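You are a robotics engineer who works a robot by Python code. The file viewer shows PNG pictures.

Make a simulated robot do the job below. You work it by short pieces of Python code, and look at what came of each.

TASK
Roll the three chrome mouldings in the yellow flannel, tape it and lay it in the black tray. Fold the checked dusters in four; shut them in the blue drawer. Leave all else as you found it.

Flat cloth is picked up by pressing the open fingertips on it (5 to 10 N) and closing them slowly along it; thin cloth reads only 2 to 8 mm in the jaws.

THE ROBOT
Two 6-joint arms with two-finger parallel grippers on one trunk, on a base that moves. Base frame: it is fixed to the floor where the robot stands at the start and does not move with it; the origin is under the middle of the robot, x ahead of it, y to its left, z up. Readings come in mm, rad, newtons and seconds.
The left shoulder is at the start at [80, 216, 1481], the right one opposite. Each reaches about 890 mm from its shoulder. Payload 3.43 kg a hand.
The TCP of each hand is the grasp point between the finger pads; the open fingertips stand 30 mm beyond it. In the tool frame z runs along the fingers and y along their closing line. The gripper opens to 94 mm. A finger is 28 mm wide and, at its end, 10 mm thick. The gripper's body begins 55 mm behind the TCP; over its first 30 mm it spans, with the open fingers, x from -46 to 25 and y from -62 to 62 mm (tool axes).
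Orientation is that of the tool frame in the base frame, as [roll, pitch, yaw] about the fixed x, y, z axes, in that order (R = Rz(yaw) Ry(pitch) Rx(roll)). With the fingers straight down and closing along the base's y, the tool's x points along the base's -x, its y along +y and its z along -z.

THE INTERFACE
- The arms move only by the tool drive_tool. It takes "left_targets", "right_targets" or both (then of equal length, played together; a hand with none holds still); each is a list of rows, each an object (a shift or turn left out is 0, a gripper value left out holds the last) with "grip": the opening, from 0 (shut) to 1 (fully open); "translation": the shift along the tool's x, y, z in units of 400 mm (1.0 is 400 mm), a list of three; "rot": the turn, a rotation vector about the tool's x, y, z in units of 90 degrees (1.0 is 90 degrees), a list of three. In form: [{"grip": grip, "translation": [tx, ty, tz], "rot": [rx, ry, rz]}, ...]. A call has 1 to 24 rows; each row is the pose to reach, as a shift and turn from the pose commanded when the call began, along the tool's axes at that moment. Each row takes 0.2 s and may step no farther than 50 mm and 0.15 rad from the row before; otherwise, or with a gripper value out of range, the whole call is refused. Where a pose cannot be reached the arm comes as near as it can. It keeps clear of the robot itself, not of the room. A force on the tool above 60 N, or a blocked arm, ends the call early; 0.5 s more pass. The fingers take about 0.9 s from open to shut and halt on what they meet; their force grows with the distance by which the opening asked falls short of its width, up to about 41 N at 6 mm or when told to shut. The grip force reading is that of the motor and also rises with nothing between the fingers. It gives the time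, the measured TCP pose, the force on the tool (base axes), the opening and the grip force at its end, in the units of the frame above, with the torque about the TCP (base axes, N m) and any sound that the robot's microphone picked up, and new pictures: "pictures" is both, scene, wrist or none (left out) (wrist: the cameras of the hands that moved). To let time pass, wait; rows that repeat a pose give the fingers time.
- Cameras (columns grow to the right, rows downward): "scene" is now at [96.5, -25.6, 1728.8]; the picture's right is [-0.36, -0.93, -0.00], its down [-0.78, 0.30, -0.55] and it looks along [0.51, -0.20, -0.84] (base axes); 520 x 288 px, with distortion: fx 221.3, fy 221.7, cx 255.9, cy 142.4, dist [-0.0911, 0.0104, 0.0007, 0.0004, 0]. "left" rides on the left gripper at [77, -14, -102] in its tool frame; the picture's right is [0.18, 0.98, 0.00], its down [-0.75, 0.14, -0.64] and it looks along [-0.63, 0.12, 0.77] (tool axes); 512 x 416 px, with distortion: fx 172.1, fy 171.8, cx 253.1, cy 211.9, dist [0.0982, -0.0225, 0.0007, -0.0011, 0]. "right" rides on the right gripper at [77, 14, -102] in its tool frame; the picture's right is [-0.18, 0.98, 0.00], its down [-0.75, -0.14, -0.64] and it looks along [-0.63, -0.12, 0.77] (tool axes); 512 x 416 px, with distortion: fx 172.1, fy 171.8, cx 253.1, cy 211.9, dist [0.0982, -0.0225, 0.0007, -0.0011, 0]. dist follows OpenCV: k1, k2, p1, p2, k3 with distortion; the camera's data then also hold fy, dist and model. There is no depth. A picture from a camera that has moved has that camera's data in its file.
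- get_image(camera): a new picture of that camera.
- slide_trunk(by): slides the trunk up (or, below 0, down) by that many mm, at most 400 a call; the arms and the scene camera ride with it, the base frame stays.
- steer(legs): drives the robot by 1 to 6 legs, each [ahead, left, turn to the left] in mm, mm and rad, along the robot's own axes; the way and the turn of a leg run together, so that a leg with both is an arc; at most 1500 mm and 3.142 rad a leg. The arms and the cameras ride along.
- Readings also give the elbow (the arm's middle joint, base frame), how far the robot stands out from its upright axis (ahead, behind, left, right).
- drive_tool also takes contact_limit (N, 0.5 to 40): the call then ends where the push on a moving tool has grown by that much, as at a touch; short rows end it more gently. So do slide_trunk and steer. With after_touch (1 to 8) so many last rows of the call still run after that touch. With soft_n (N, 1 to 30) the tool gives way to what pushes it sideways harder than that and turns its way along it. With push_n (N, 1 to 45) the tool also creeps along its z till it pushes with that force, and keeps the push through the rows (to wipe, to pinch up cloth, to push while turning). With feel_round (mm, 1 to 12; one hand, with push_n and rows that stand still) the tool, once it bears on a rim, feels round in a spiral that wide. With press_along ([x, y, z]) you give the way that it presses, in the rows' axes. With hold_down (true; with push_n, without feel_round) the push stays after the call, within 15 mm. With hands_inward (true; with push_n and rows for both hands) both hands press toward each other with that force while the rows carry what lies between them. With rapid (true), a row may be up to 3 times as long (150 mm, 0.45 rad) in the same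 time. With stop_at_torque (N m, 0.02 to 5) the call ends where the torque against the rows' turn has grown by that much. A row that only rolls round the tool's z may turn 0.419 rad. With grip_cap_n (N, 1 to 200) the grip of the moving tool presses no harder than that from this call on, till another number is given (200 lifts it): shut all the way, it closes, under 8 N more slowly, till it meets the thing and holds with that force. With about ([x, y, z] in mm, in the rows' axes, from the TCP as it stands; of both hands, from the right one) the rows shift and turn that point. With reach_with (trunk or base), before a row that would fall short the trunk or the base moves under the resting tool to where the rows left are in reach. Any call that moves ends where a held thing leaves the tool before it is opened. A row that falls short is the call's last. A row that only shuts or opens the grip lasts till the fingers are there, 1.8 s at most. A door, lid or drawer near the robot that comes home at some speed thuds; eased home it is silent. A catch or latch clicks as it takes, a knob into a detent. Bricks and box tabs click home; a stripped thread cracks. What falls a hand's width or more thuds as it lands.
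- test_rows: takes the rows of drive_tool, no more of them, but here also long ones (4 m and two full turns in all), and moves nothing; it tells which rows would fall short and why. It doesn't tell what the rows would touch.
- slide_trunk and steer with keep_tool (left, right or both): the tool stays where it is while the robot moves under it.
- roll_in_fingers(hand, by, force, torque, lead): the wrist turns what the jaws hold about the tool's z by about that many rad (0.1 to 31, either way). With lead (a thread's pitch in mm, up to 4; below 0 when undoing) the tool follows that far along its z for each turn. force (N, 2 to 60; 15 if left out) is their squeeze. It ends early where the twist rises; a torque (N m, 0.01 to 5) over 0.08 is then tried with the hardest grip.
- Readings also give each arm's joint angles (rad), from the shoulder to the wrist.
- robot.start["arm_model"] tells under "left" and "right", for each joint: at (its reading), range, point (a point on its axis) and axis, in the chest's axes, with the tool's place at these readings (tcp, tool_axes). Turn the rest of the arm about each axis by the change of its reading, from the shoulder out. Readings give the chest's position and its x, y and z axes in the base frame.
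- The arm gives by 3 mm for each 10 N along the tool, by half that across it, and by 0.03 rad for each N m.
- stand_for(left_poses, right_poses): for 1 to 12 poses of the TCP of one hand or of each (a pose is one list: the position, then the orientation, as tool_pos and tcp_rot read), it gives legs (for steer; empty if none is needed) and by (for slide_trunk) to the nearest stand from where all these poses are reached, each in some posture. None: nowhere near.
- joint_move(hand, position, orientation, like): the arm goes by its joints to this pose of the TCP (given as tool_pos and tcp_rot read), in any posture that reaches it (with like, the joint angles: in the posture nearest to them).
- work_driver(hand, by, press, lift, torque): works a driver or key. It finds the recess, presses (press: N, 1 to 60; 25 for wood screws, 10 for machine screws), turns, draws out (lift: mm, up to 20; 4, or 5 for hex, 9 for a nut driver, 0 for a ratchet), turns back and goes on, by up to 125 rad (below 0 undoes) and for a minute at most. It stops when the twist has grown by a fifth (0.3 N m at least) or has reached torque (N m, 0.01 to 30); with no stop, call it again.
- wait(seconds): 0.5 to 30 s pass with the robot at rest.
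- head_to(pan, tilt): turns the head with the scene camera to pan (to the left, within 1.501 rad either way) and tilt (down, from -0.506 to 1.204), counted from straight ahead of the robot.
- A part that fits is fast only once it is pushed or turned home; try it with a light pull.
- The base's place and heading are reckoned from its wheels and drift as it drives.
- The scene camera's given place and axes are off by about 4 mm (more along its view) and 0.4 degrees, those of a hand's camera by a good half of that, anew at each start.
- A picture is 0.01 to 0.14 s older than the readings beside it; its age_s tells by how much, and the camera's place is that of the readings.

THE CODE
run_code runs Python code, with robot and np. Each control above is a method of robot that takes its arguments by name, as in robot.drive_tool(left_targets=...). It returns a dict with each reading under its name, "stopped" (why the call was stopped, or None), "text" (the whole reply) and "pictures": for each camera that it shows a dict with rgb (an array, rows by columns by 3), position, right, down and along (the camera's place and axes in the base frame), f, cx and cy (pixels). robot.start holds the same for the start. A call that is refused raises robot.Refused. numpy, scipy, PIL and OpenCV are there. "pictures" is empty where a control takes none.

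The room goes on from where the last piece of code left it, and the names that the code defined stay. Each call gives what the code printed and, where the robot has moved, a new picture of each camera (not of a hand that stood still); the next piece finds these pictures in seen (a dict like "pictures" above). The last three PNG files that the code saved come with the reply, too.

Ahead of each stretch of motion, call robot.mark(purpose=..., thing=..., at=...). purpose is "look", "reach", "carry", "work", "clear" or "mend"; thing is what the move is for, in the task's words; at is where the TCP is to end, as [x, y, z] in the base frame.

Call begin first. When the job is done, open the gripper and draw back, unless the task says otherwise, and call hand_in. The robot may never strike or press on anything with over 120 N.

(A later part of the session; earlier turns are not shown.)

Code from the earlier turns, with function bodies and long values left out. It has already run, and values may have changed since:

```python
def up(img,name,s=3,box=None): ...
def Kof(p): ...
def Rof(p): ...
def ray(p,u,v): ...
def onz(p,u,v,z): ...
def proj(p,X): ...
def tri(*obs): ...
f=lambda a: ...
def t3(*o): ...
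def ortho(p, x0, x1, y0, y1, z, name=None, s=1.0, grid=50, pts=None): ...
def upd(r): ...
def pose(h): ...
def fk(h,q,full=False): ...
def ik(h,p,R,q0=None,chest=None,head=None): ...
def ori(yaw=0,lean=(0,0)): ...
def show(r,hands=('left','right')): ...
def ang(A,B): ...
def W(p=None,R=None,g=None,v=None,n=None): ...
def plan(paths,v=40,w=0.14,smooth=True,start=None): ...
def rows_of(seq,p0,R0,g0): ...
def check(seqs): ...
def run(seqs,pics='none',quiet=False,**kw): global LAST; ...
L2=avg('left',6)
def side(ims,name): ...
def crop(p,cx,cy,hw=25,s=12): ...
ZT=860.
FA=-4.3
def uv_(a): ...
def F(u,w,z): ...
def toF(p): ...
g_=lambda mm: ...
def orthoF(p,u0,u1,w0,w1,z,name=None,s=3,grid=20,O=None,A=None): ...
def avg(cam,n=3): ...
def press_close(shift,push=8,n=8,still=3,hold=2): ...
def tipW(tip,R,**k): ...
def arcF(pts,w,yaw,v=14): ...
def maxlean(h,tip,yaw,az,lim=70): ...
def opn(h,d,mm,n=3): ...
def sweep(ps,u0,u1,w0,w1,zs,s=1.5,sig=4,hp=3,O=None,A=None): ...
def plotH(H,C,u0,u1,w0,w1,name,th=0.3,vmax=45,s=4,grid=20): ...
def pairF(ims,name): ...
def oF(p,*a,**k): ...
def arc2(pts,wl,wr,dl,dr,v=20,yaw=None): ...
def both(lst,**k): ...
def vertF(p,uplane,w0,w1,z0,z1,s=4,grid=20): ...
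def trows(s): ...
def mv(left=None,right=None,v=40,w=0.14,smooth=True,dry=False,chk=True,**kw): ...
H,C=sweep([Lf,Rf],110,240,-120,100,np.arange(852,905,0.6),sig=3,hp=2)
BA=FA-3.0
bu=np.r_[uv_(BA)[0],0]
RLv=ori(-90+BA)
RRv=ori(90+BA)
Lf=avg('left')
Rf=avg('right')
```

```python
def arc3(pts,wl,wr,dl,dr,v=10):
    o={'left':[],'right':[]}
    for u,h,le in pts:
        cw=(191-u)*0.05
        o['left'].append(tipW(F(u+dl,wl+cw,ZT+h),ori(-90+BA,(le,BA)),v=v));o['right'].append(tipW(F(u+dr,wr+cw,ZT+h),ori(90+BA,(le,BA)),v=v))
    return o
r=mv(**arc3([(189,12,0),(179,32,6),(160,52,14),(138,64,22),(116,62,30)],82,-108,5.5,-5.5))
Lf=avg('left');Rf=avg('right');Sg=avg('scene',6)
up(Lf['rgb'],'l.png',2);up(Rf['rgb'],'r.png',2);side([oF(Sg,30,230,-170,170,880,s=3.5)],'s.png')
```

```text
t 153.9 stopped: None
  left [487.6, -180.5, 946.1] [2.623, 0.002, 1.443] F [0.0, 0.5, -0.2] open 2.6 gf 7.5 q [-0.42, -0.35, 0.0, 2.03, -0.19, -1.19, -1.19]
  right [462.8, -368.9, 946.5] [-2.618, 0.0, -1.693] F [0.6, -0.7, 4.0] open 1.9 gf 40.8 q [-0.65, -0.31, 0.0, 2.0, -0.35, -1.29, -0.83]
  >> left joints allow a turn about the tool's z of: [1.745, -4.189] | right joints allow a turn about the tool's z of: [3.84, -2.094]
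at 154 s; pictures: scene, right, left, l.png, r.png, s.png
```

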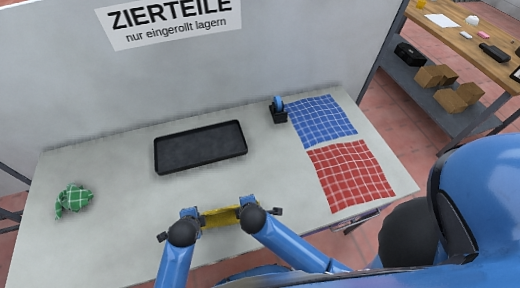

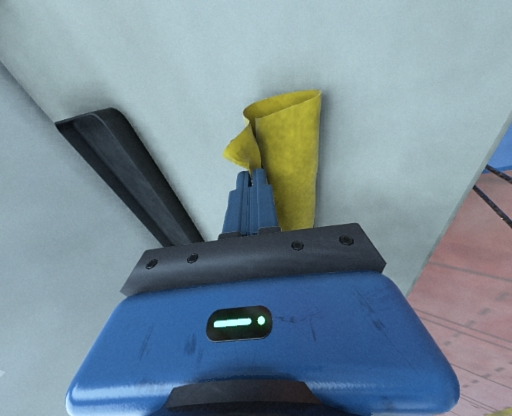

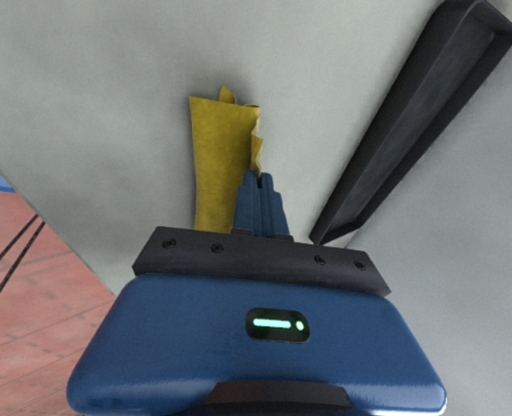

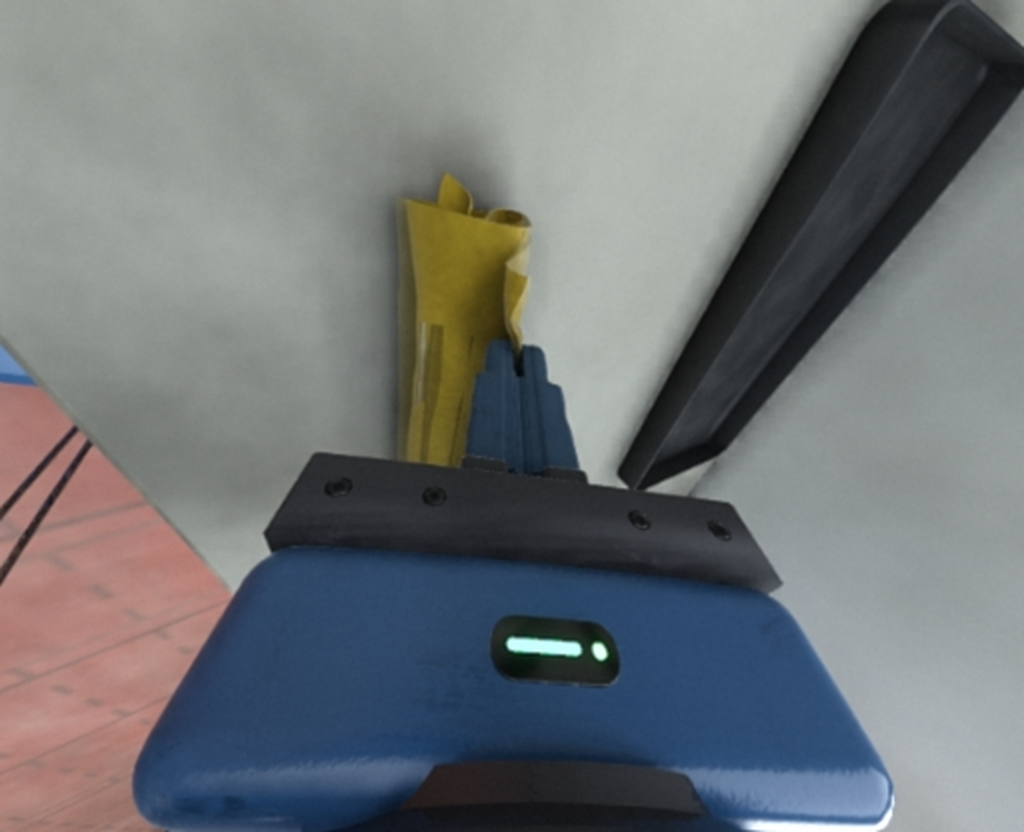

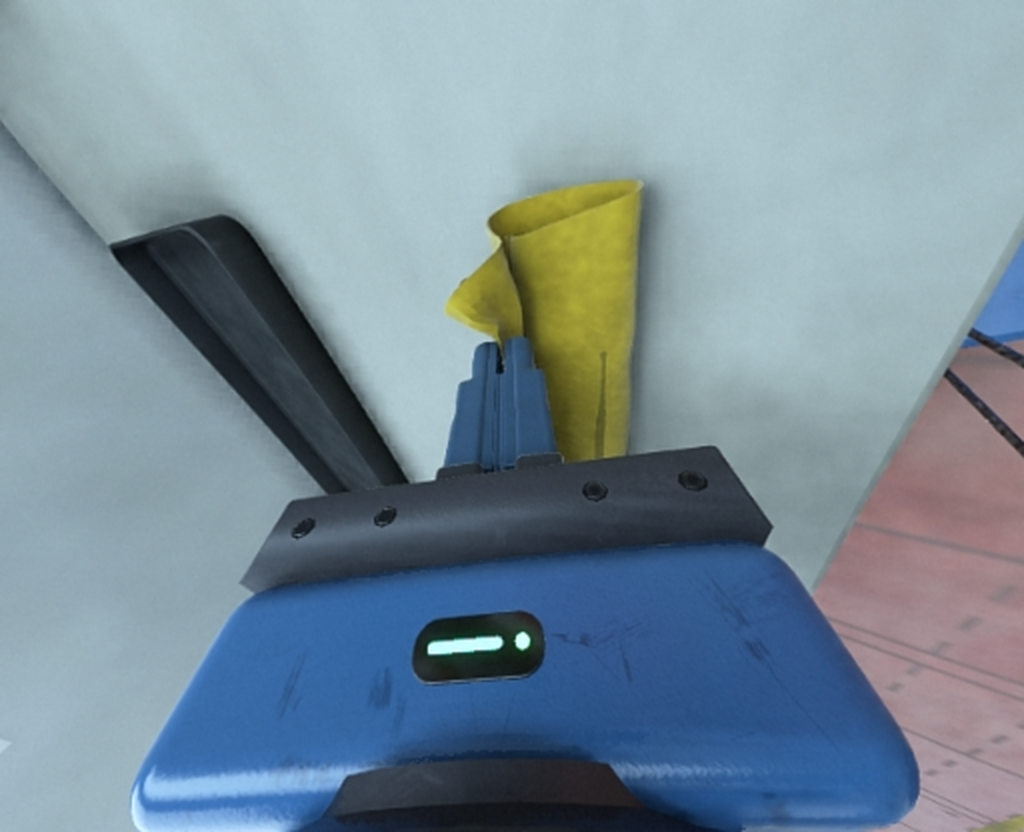

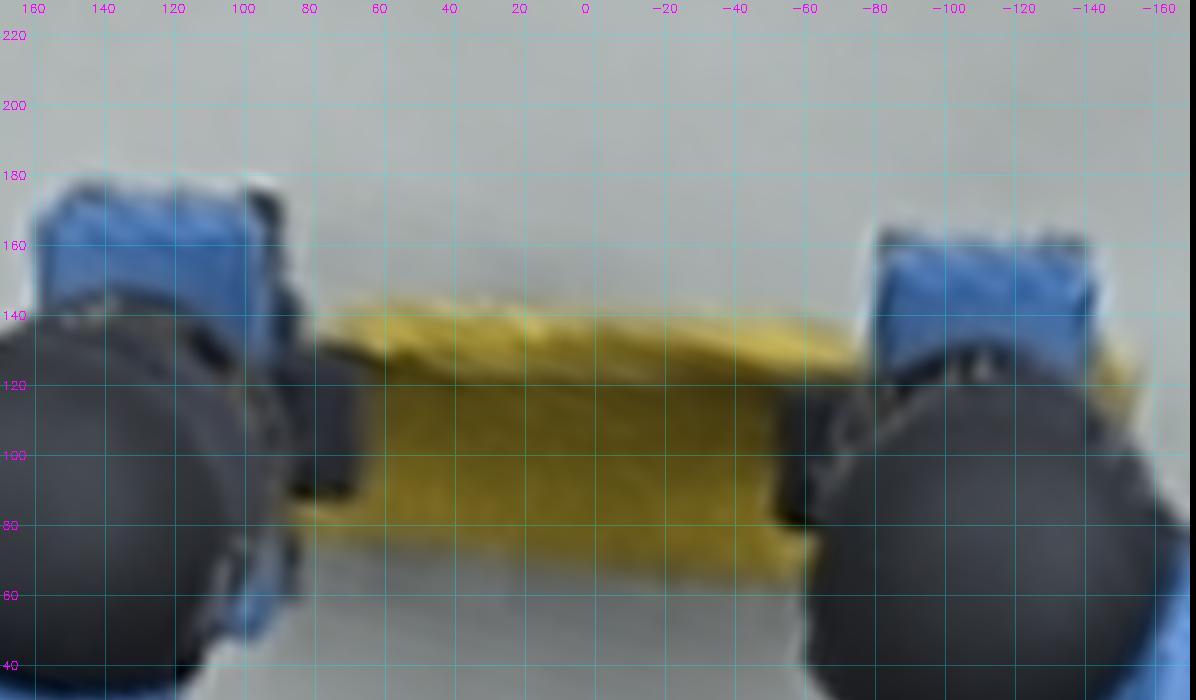

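```python
ims=[];ims2=[]
for i in range(4):
    p=robot.get_image(camera='left')['pictures']['left'];q=robot.get_image(camera='right')['pictures']['right'];print(p['age_s'],q['age_s'])
    ims.append(crop(p,235,160,80,2));ims2.append(crop(q,275,160,80,2))
side(ims,'l.png');side(ims2,'r.png')
Lf=avg('left',4);Rf=avg('right',4)
side([oF(Lf,30,200,0,170,880,s=3.5),oF(Rf,30,200,-190,-20,880,s=3.5)],'o.png')
```

```text
0.024 0.045
0.024 0.045
0.024 0.045
0.024 0.045
at 154 s; pictures: l.png, r.png, o.png
```

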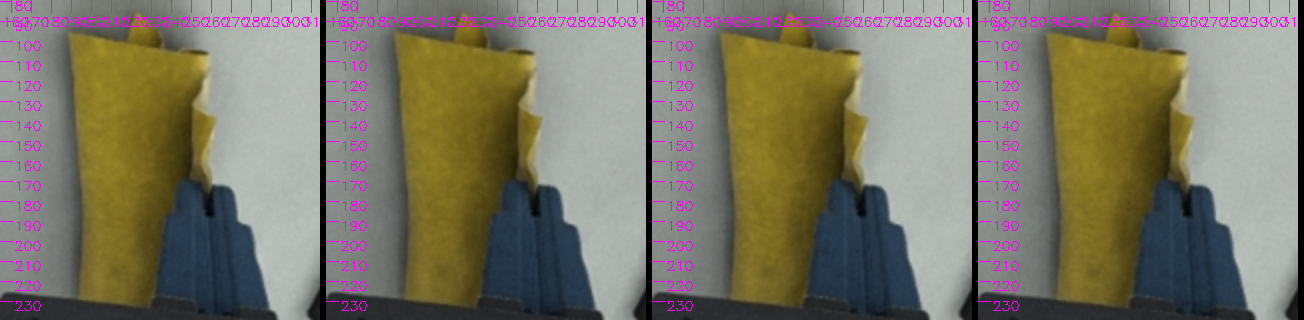

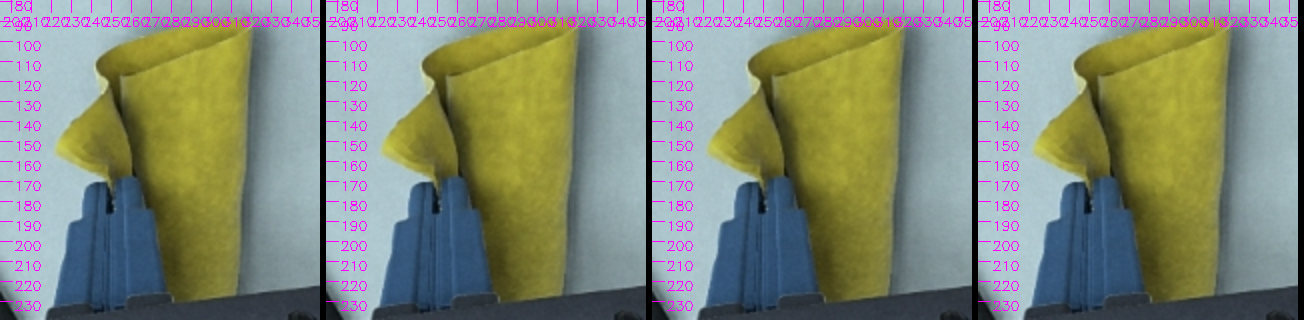

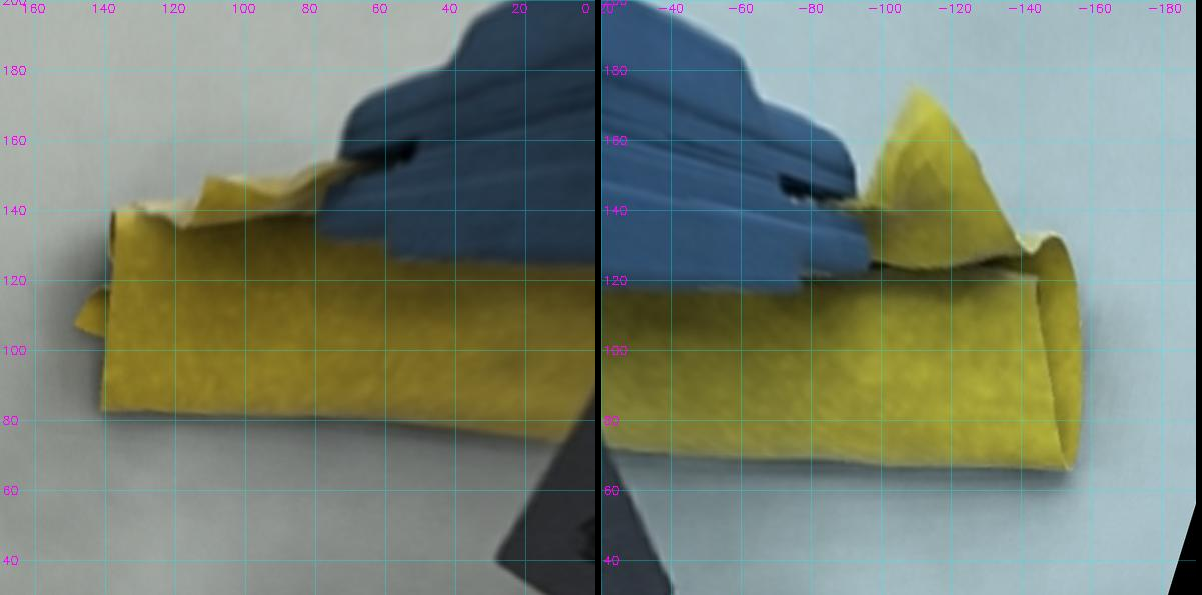

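```python
a=arc3([(100,55,38),(89,43,45),(84,33,50)],82,-108,5.5,-5.5,v=8)
r=mv(**a)
Lf=avg('left');Rf=avg('right');Sg=avg('scene',6)
up(Lf['rgb'],'l.png',2);up(Rf['rgb'],'r.png',2);side([oF(Sg,30,200,-170,170,885,s=3.5)],'s.png')
```

```text
t 156.4 stopped: None
  left [449.3, -175.7, 912.0] [2.272, -0.002, 1.445] F [0.5, 0.8, 0.7] open 2.6 gf 6.8 q [-0.66, -0.55, 0.0, 1.89, -0.72, -0.7, -0.57]
  right [424.1, -364.5, 913.1] [-2.276, -0.005, -1.702] F [-0.8, -2.1, 4.0] open 1.9 gf 40.9 q [-0.99, -0.44, 0.0, 1.84, -0.86, -1.08, -0.21]
  >> left joints allow a turn about the tool's z of: [2.443, -3.491] | right joints allow a turn about the tool's z of: [3.142, -2.793]
at 156 s; pictures: scene, right, left, l.png, r.png, s.png
```

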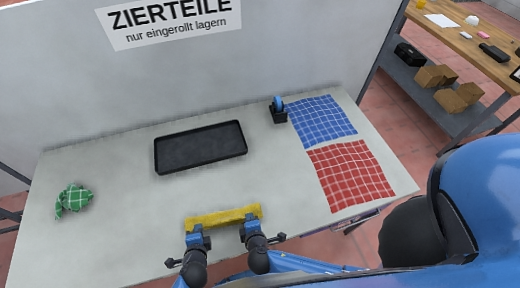

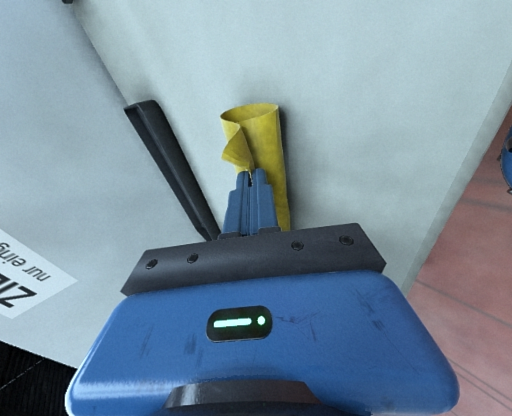

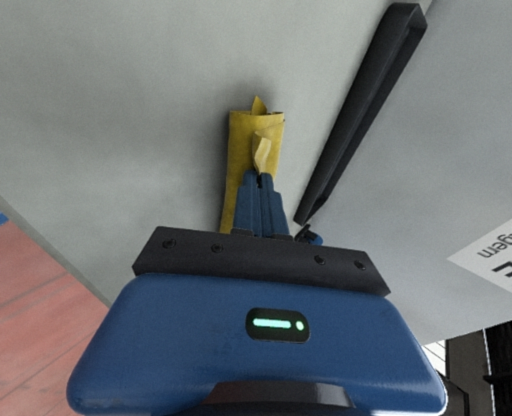

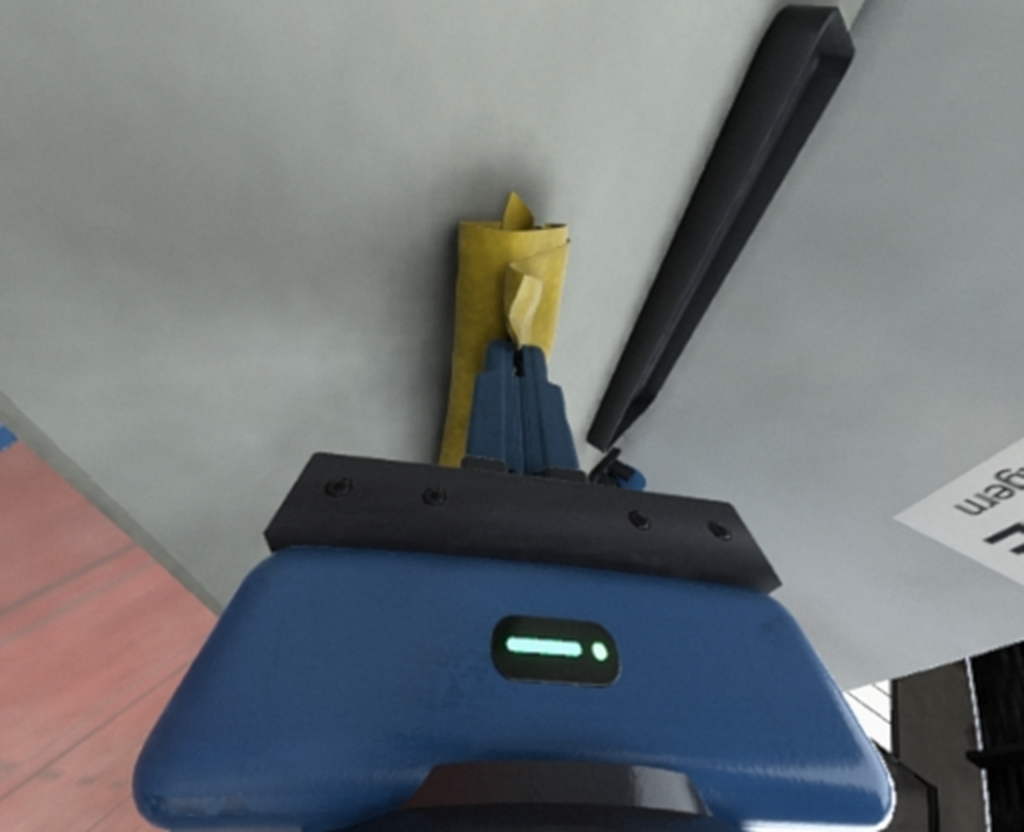

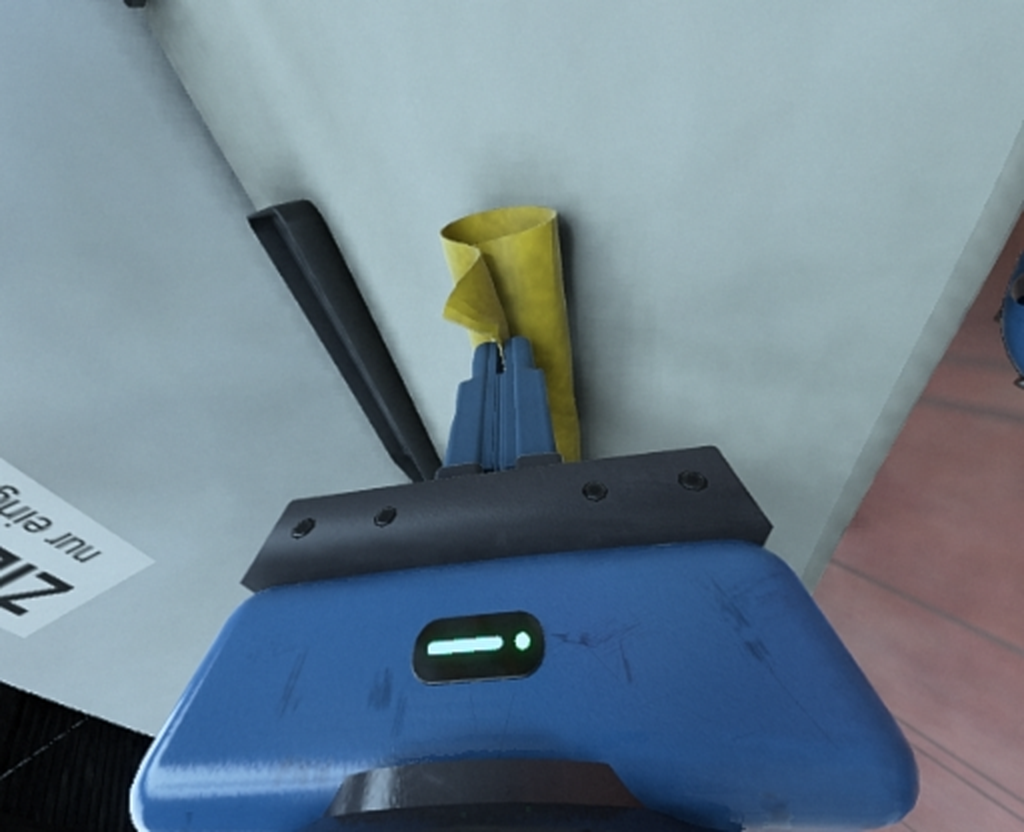

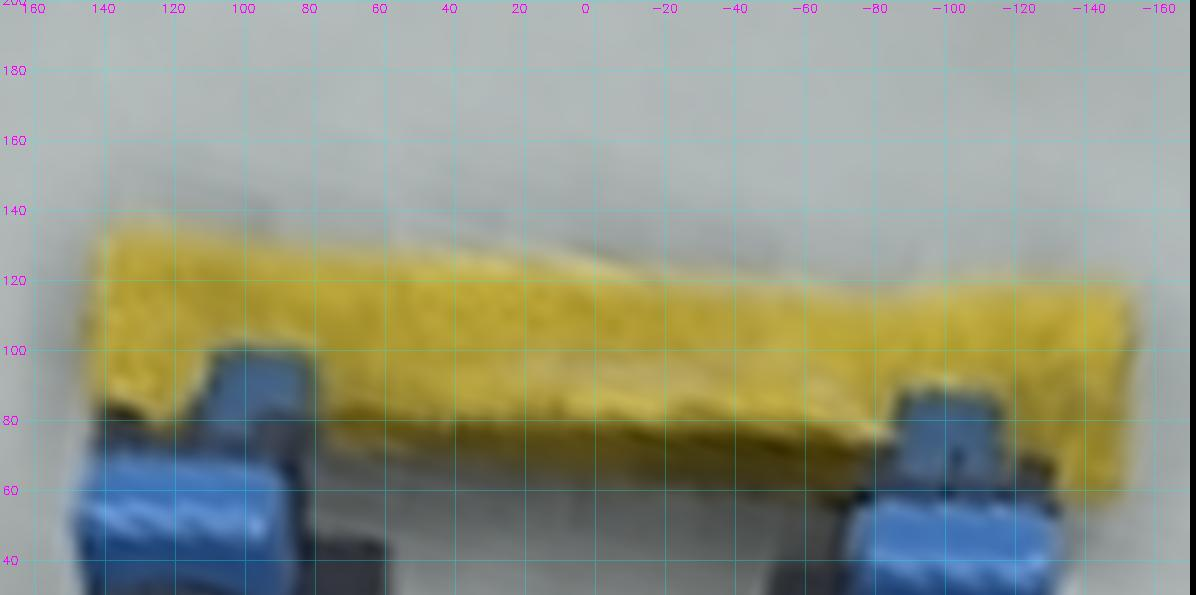

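```python
robot.mark(purpose='clear',thing='yellow flannel',at=F(90,-150,975).tolist())
p,R=pose('right');yy=R[:,1]*np.sign(R[2,1])
r=mv(right=[W(p+5*yy,g=g_(16),n=2),W(n=1),W(p+7*yy-22*R[:,2],v=9),tipW(F(80,-135,ZT+75),ori(90+BA,(22,BA)),v=25)],smooth=False)
Rf=avg('right');Sg=avg('scene',6)
up(Rf['rgb'],'r.png',4,(130,40,400,250));side([oF(Sg,30,200,-170,170,885,s=3.5)],'s.png')
```

```text
t 158.8 stopped: None
  right [435.0, -398.3, 962.3] [-2.754, 0.005, -1.698] F [-1.0, 0.0, 2.3] open 15.7 gf 0.2 q [-0.53, -0.37, 0.0, 2.13, -0.21, -1.44, -0.97]
  >> right joints allow a turn about the tool's z of: [3.84, -1.92]
at 159 s; pictures: scene, right, r.png, s.png
```

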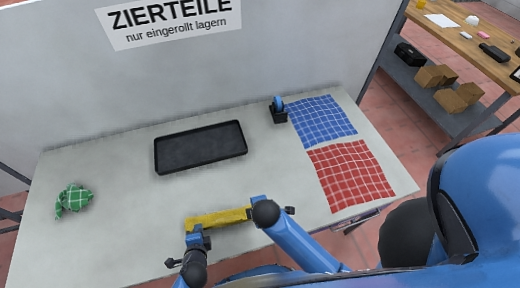

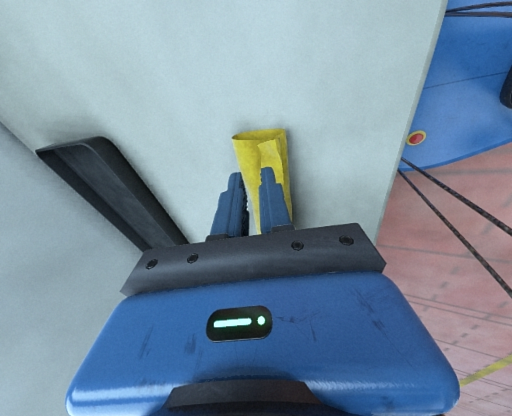

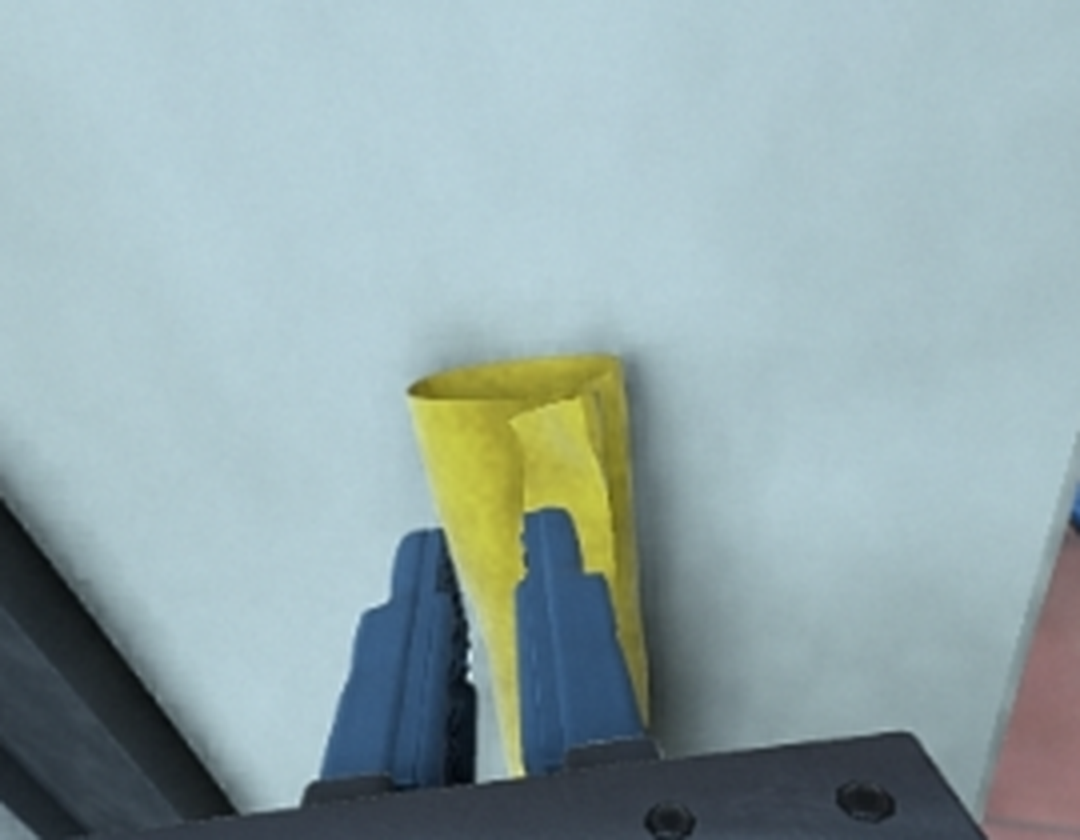

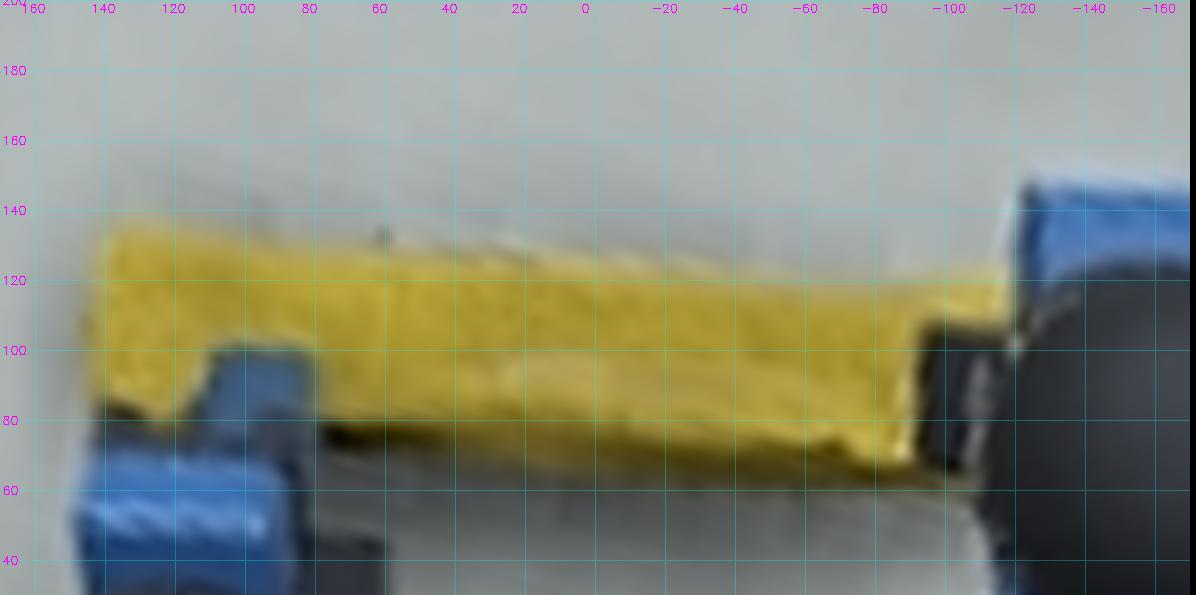

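```python
p,R=pose('left');yy=R[:,1]*np.sign(R[2,1])
r=mv(left=[W(p+5*yy,g=g_(16),n=2),W(n=1),W(p+7*yy-22*R[:,2],v=9)],smooth=False,quiet=True)
robot.mark(purpose='reach',thing='tape',at=[745,-680,1035])
r=mv(left=[tipW(F(70,95,ZT+75),ori(-45+BA,(24,BA)),g=g_(40)),tipW(F(70,75,ZT+80),ori(BA,(12,BA)))],
     right=[W([590,-540,1015],ori(86,(32,-4)),g_(34)),W([745,-680,1035],ori(86,(42,-4)))])
Lf=avg('left');Rf=avg('right');Sg=avg('scene',6)
up(np.ascontiguousarray(Lf['rgb'][::-1,::-1]),'l.png',3.5,(100,170,512,400));up(Rf['rgb'],'r.png',3);side([oF(Sg,30,200,-170,170,885,s=3.5)],'s.png')
```

```text
t 164.0 stopped: None
  left [445.2, -188.8, 969.1] [3.14, 0.215, 3.014] F [-0.2, 0.1, 0.7] open 40.6 gf 0.1 q [-0.45, -0.29, 0.0, 2.12, -0.08, -1.64, 0.38]
  right [747.2, -679.0, 1035.2] [-2.412, -0.005, -1.639] F [-0.5, 0.0, 2.9] open 33.9 gf 0.1 q [0.31, 0.37, 0.0, 1.41, 0.22, -1.09, -1.91]
  >> left joints allow a turn about the tool's z of: [3.316, -2.618] | right joints allow a turn about the tool's z of: [4.887, -1.047]
at 164 s; pictures: scene, right, left, l.png, r.png, s.png
```

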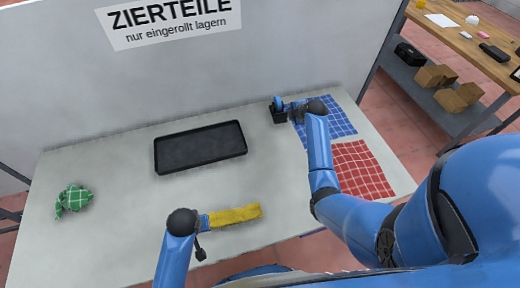

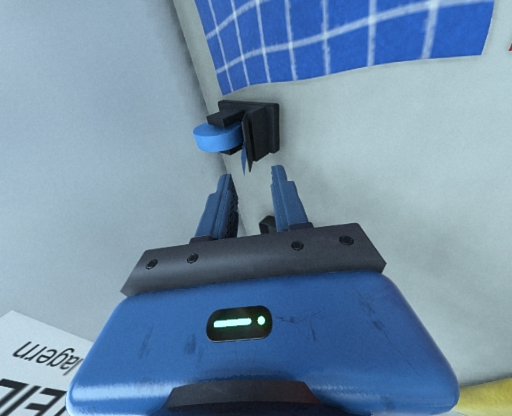

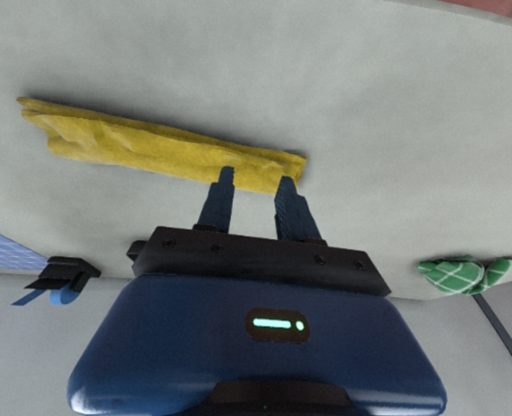

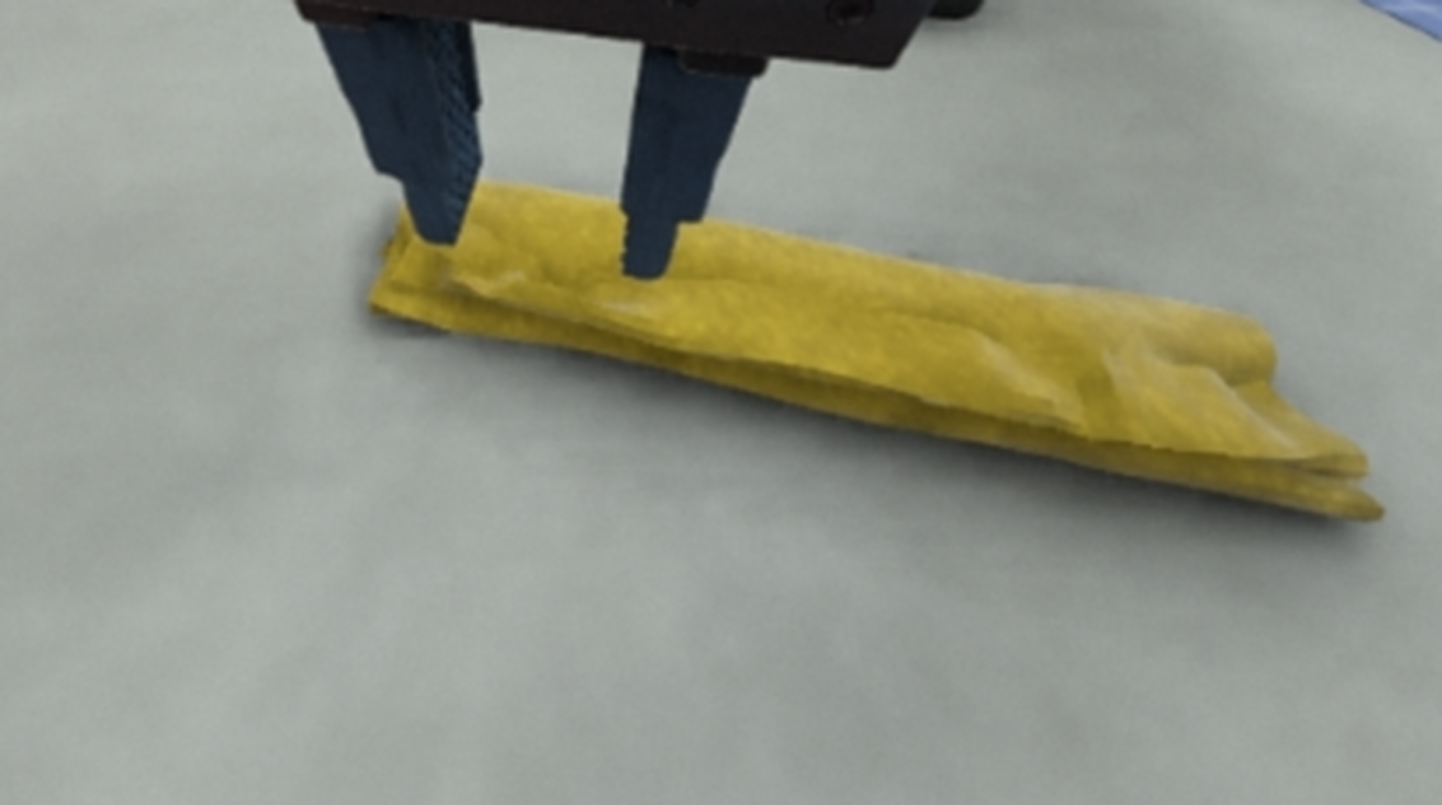

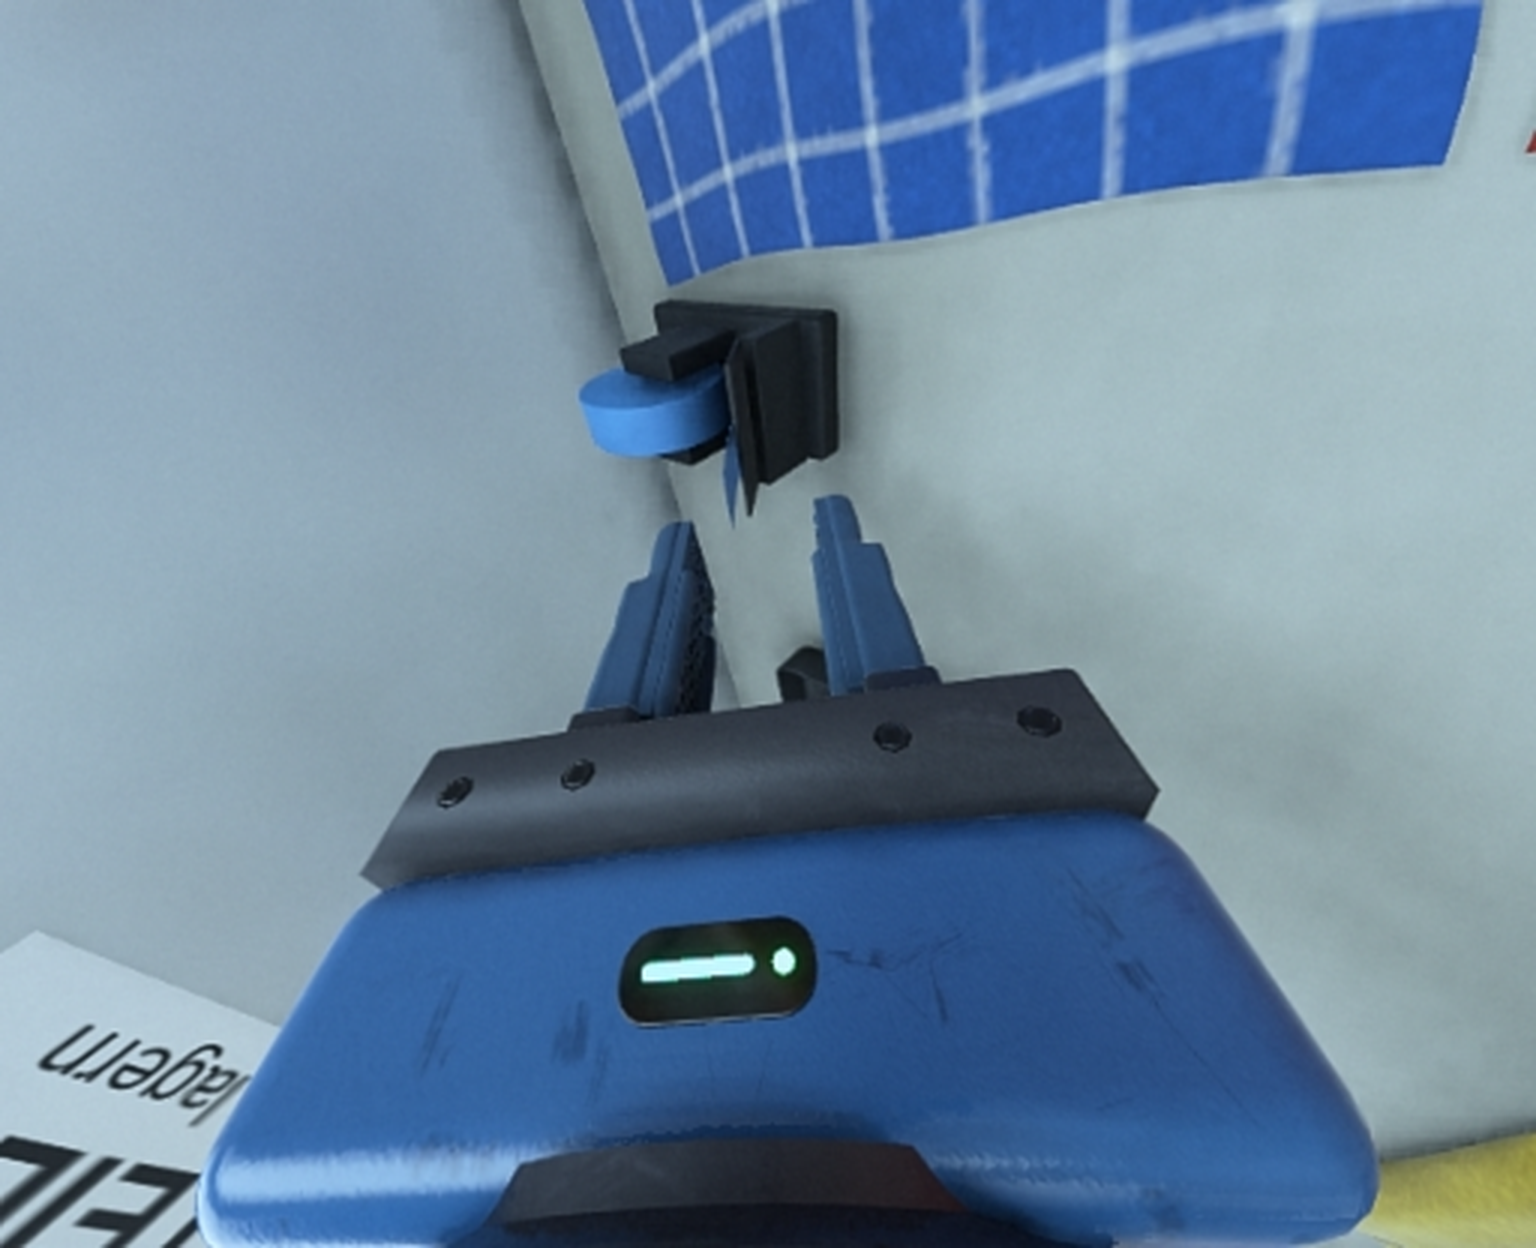

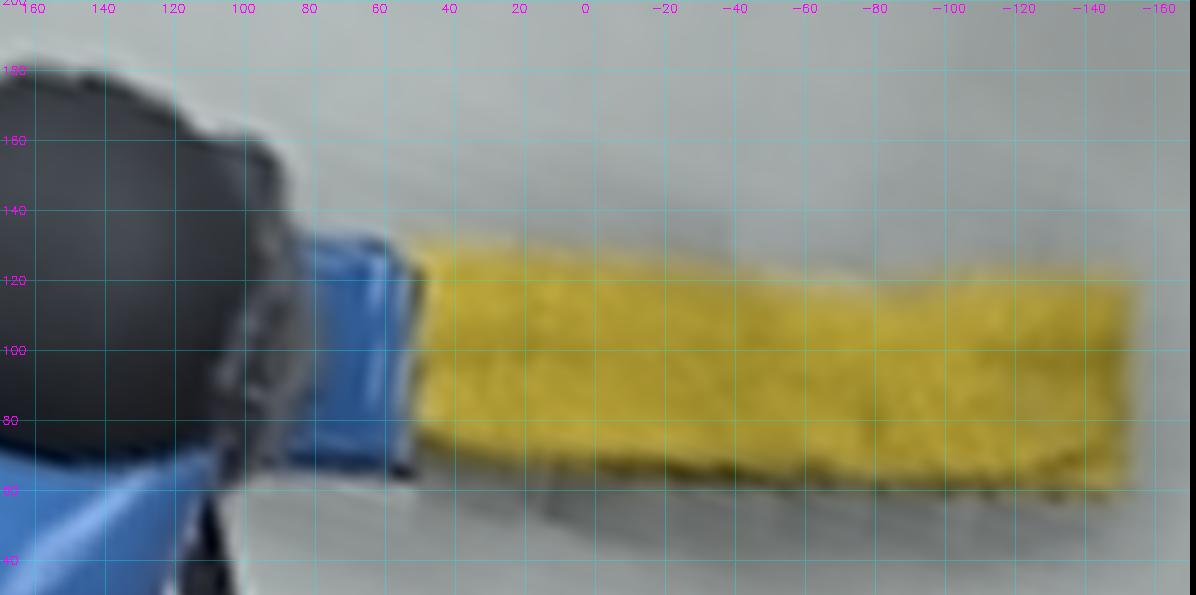

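```python
Rt=avg('right',8);Lt=avg('left',8)
side([crop(Rt,240,142,45,12)],'r.png')
side([crop(L2,60,246,50,10)],'l.png')
side([crop(Lt,50,282,45,11)],'s.png')
```

```text
at 164 s; pictures: r.png, l.png, s.png
```

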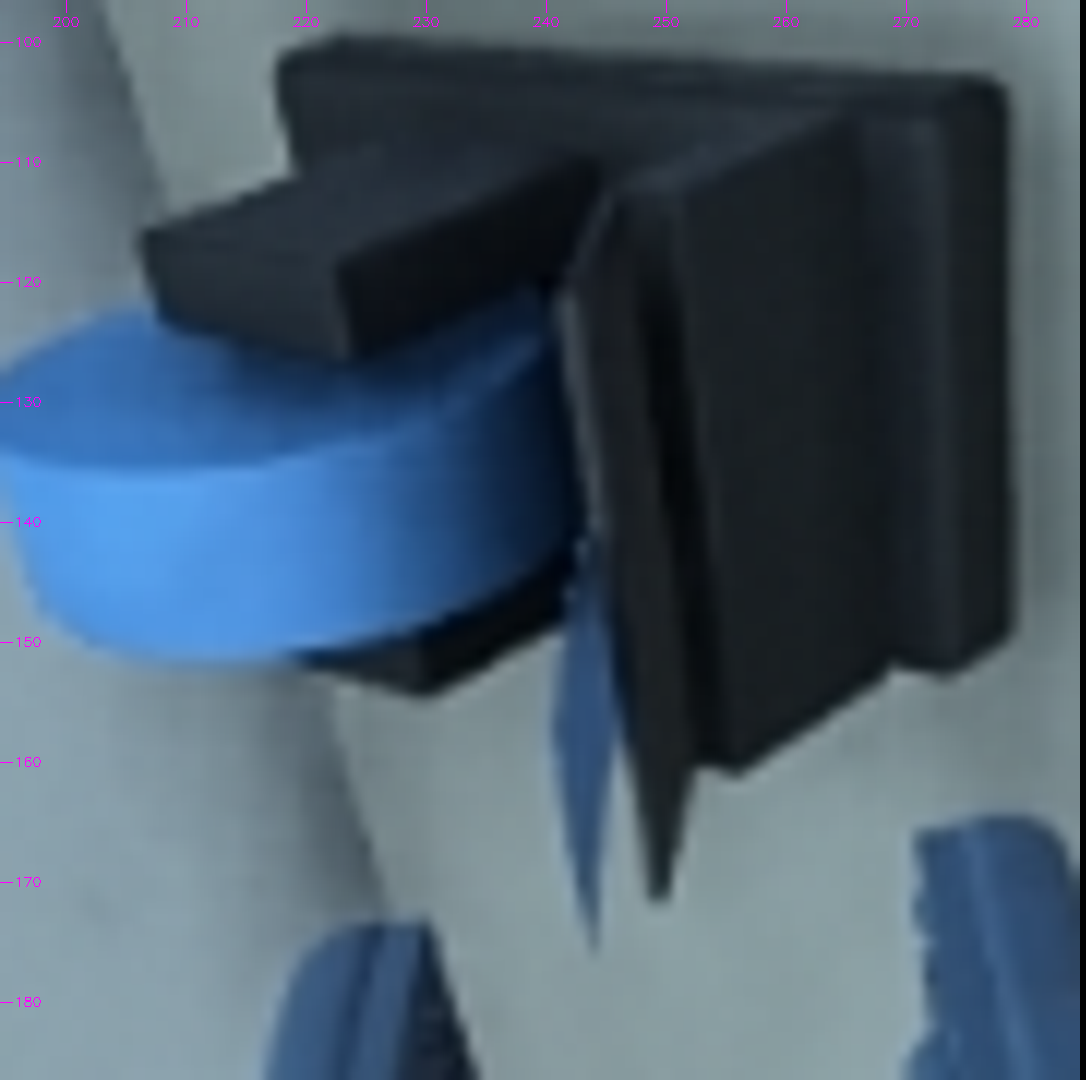

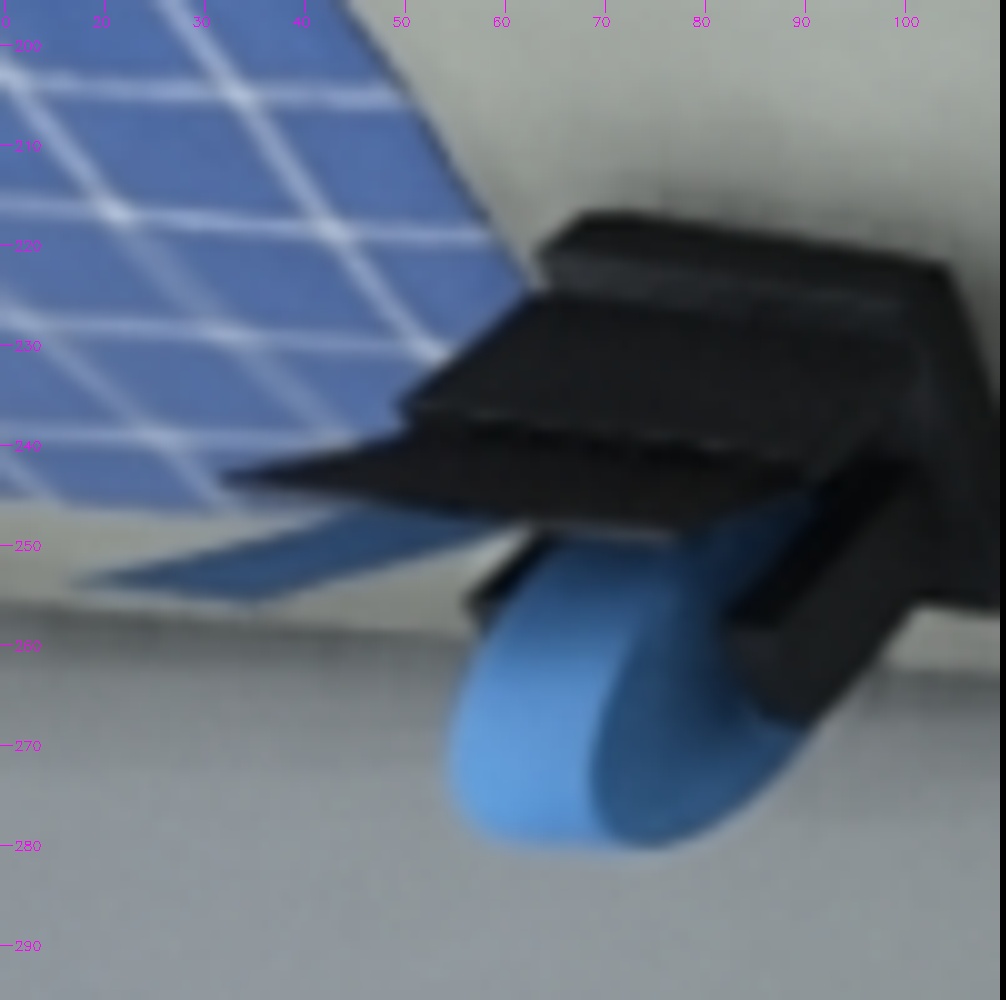

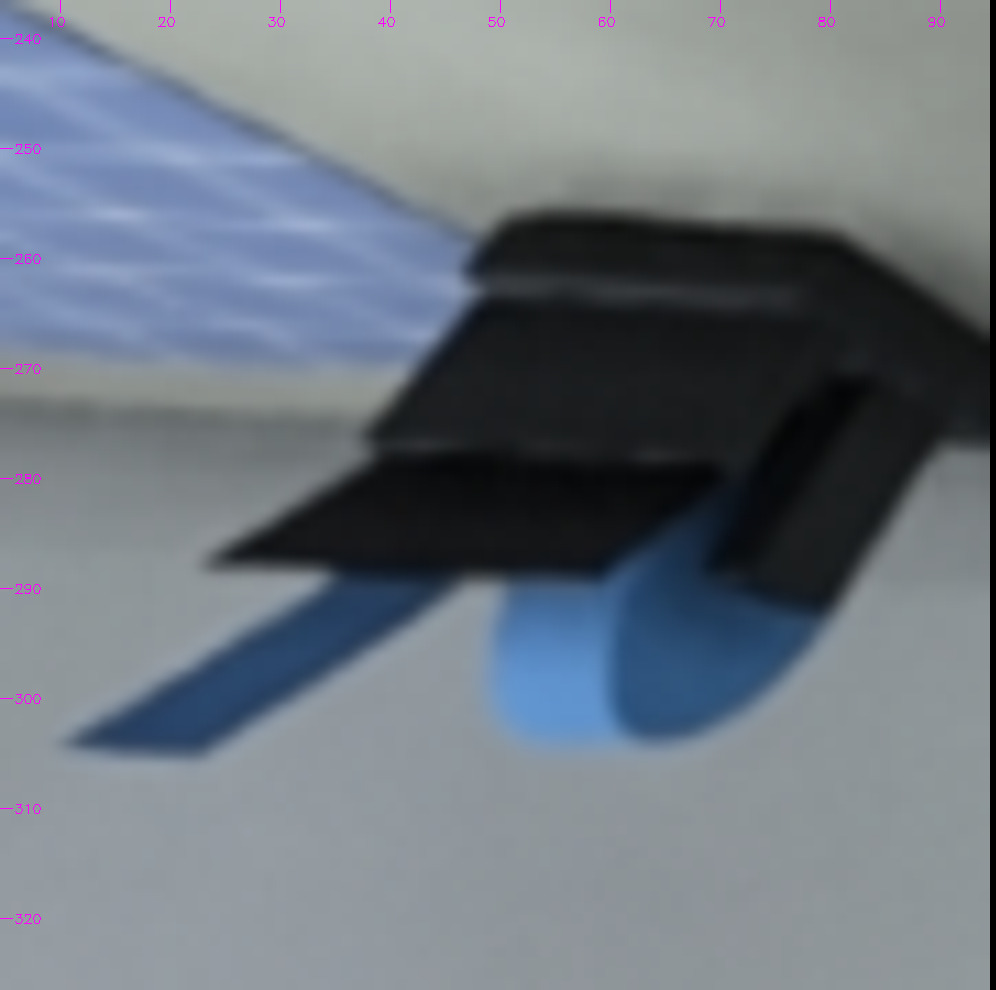

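```python
pts3={'tabR':((Rt,240.6,157.5),(L2,16.8,253.7),(Lt,10,304)),
'tabL':((Rt,244,176),(L2,35.5,255.3),(Lt,23,305.2)),
'plateR':((Rt,241.6,121),(L2,31.5,243.3),(Lt,23,288)),
'plateL':((Rt,249.3,172),(L2,77.5,249.3),(Lt,60,289)),
'wallR':((Rt,251.5,112),(L2,49,236),(Lt,37.5,276.2)),
'baseR':((Rt,278,104),(L2,68,216.5),(Lt,52,255.6)),
'baseL':((Rt,279,149),(L2,104,222),(Lt,81,258))}
Q={}
for k,o in pts3.items():
    Q[k]=tri(o[0],o[2])[0];print(k,tri(*o),tri(o[0],o[2]))
print(np.linalg.norm(Q['tabR']-Q['tabL']),np.linalg.norm(Q['plateR']-Q['plateL']))
# tab direction from its edge lines in two views
def plane(p,a,b):
    o,d1=ray(p,*a);o,d2=ray(p,*b);n=np.cross(d1,d2);return n/np.linalg.norm(n)
nR=plane(Rt,(240.6,157.5),(242.6,141));nL=plane(Lt,(10,304),(35.5,288.4));d=np.cross(nR,nL);d/=np.linalg.norm(d);print('right edge dir',d)
nR=plane(Rt,(244,176),(245.6,157));nL=plane(Lt,(23,305.2),(47.3,288.6));d=np.cross(nR,nL);d/=np.linalg.norm(d);print('left edge dir',d)
```

```text
tabR (array([ 814. , -685.9,  977.8]), [2.0, 1.4, 2.9]) (array([ 812.9, -686.4,  978.4]), [2.3, 2.3])
tabL (array([ 817. , -662.3,  978.1]), [1.9, 1.7, 2.4]) (array([ 816.1, -663.2,  979.1]), [1.8, 1.8])
plateR (array([ 839.6, -712.9,  939.2]), [2.6, 1.5, 2.4]) (array([ 839. , -713.4,  940.1]), [2.3, 2.3])
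plateL (array([ 851.3, -643.9,  938.1]), [2.8, 0.4, 2.7]) (array([ 851.1, -644.1,  938.3]), [2.8, 2.8])
wallR (array([ 852. , -715.2,  908.4]), [1.5, 1.1, 2.5]) (array([ 851. , -715.5,  908.7]), [2.0, 2.0])
baseR (array([ 843.7, -712.4,  858.2]), [3.0, 0.8, 3.0]) (array([ 844. , -712.2,  857.7]), [3.0, 3.0])
baseL (array([ 852.7, -647.1,  858.5]), [2.5, 0.5, 2.9]) (array([ 852.3, -647.3,  858.6]), [2.7, 2.7])
23.430108834574312 70.37144307174604
right edge dir [ 0.6339577  -0.13662264 -0.76120424]
left edge dir [ 0.62261879 -0.16602591 -0.76470991]
at 164 s; pictures: none, as the robot has not moved
```

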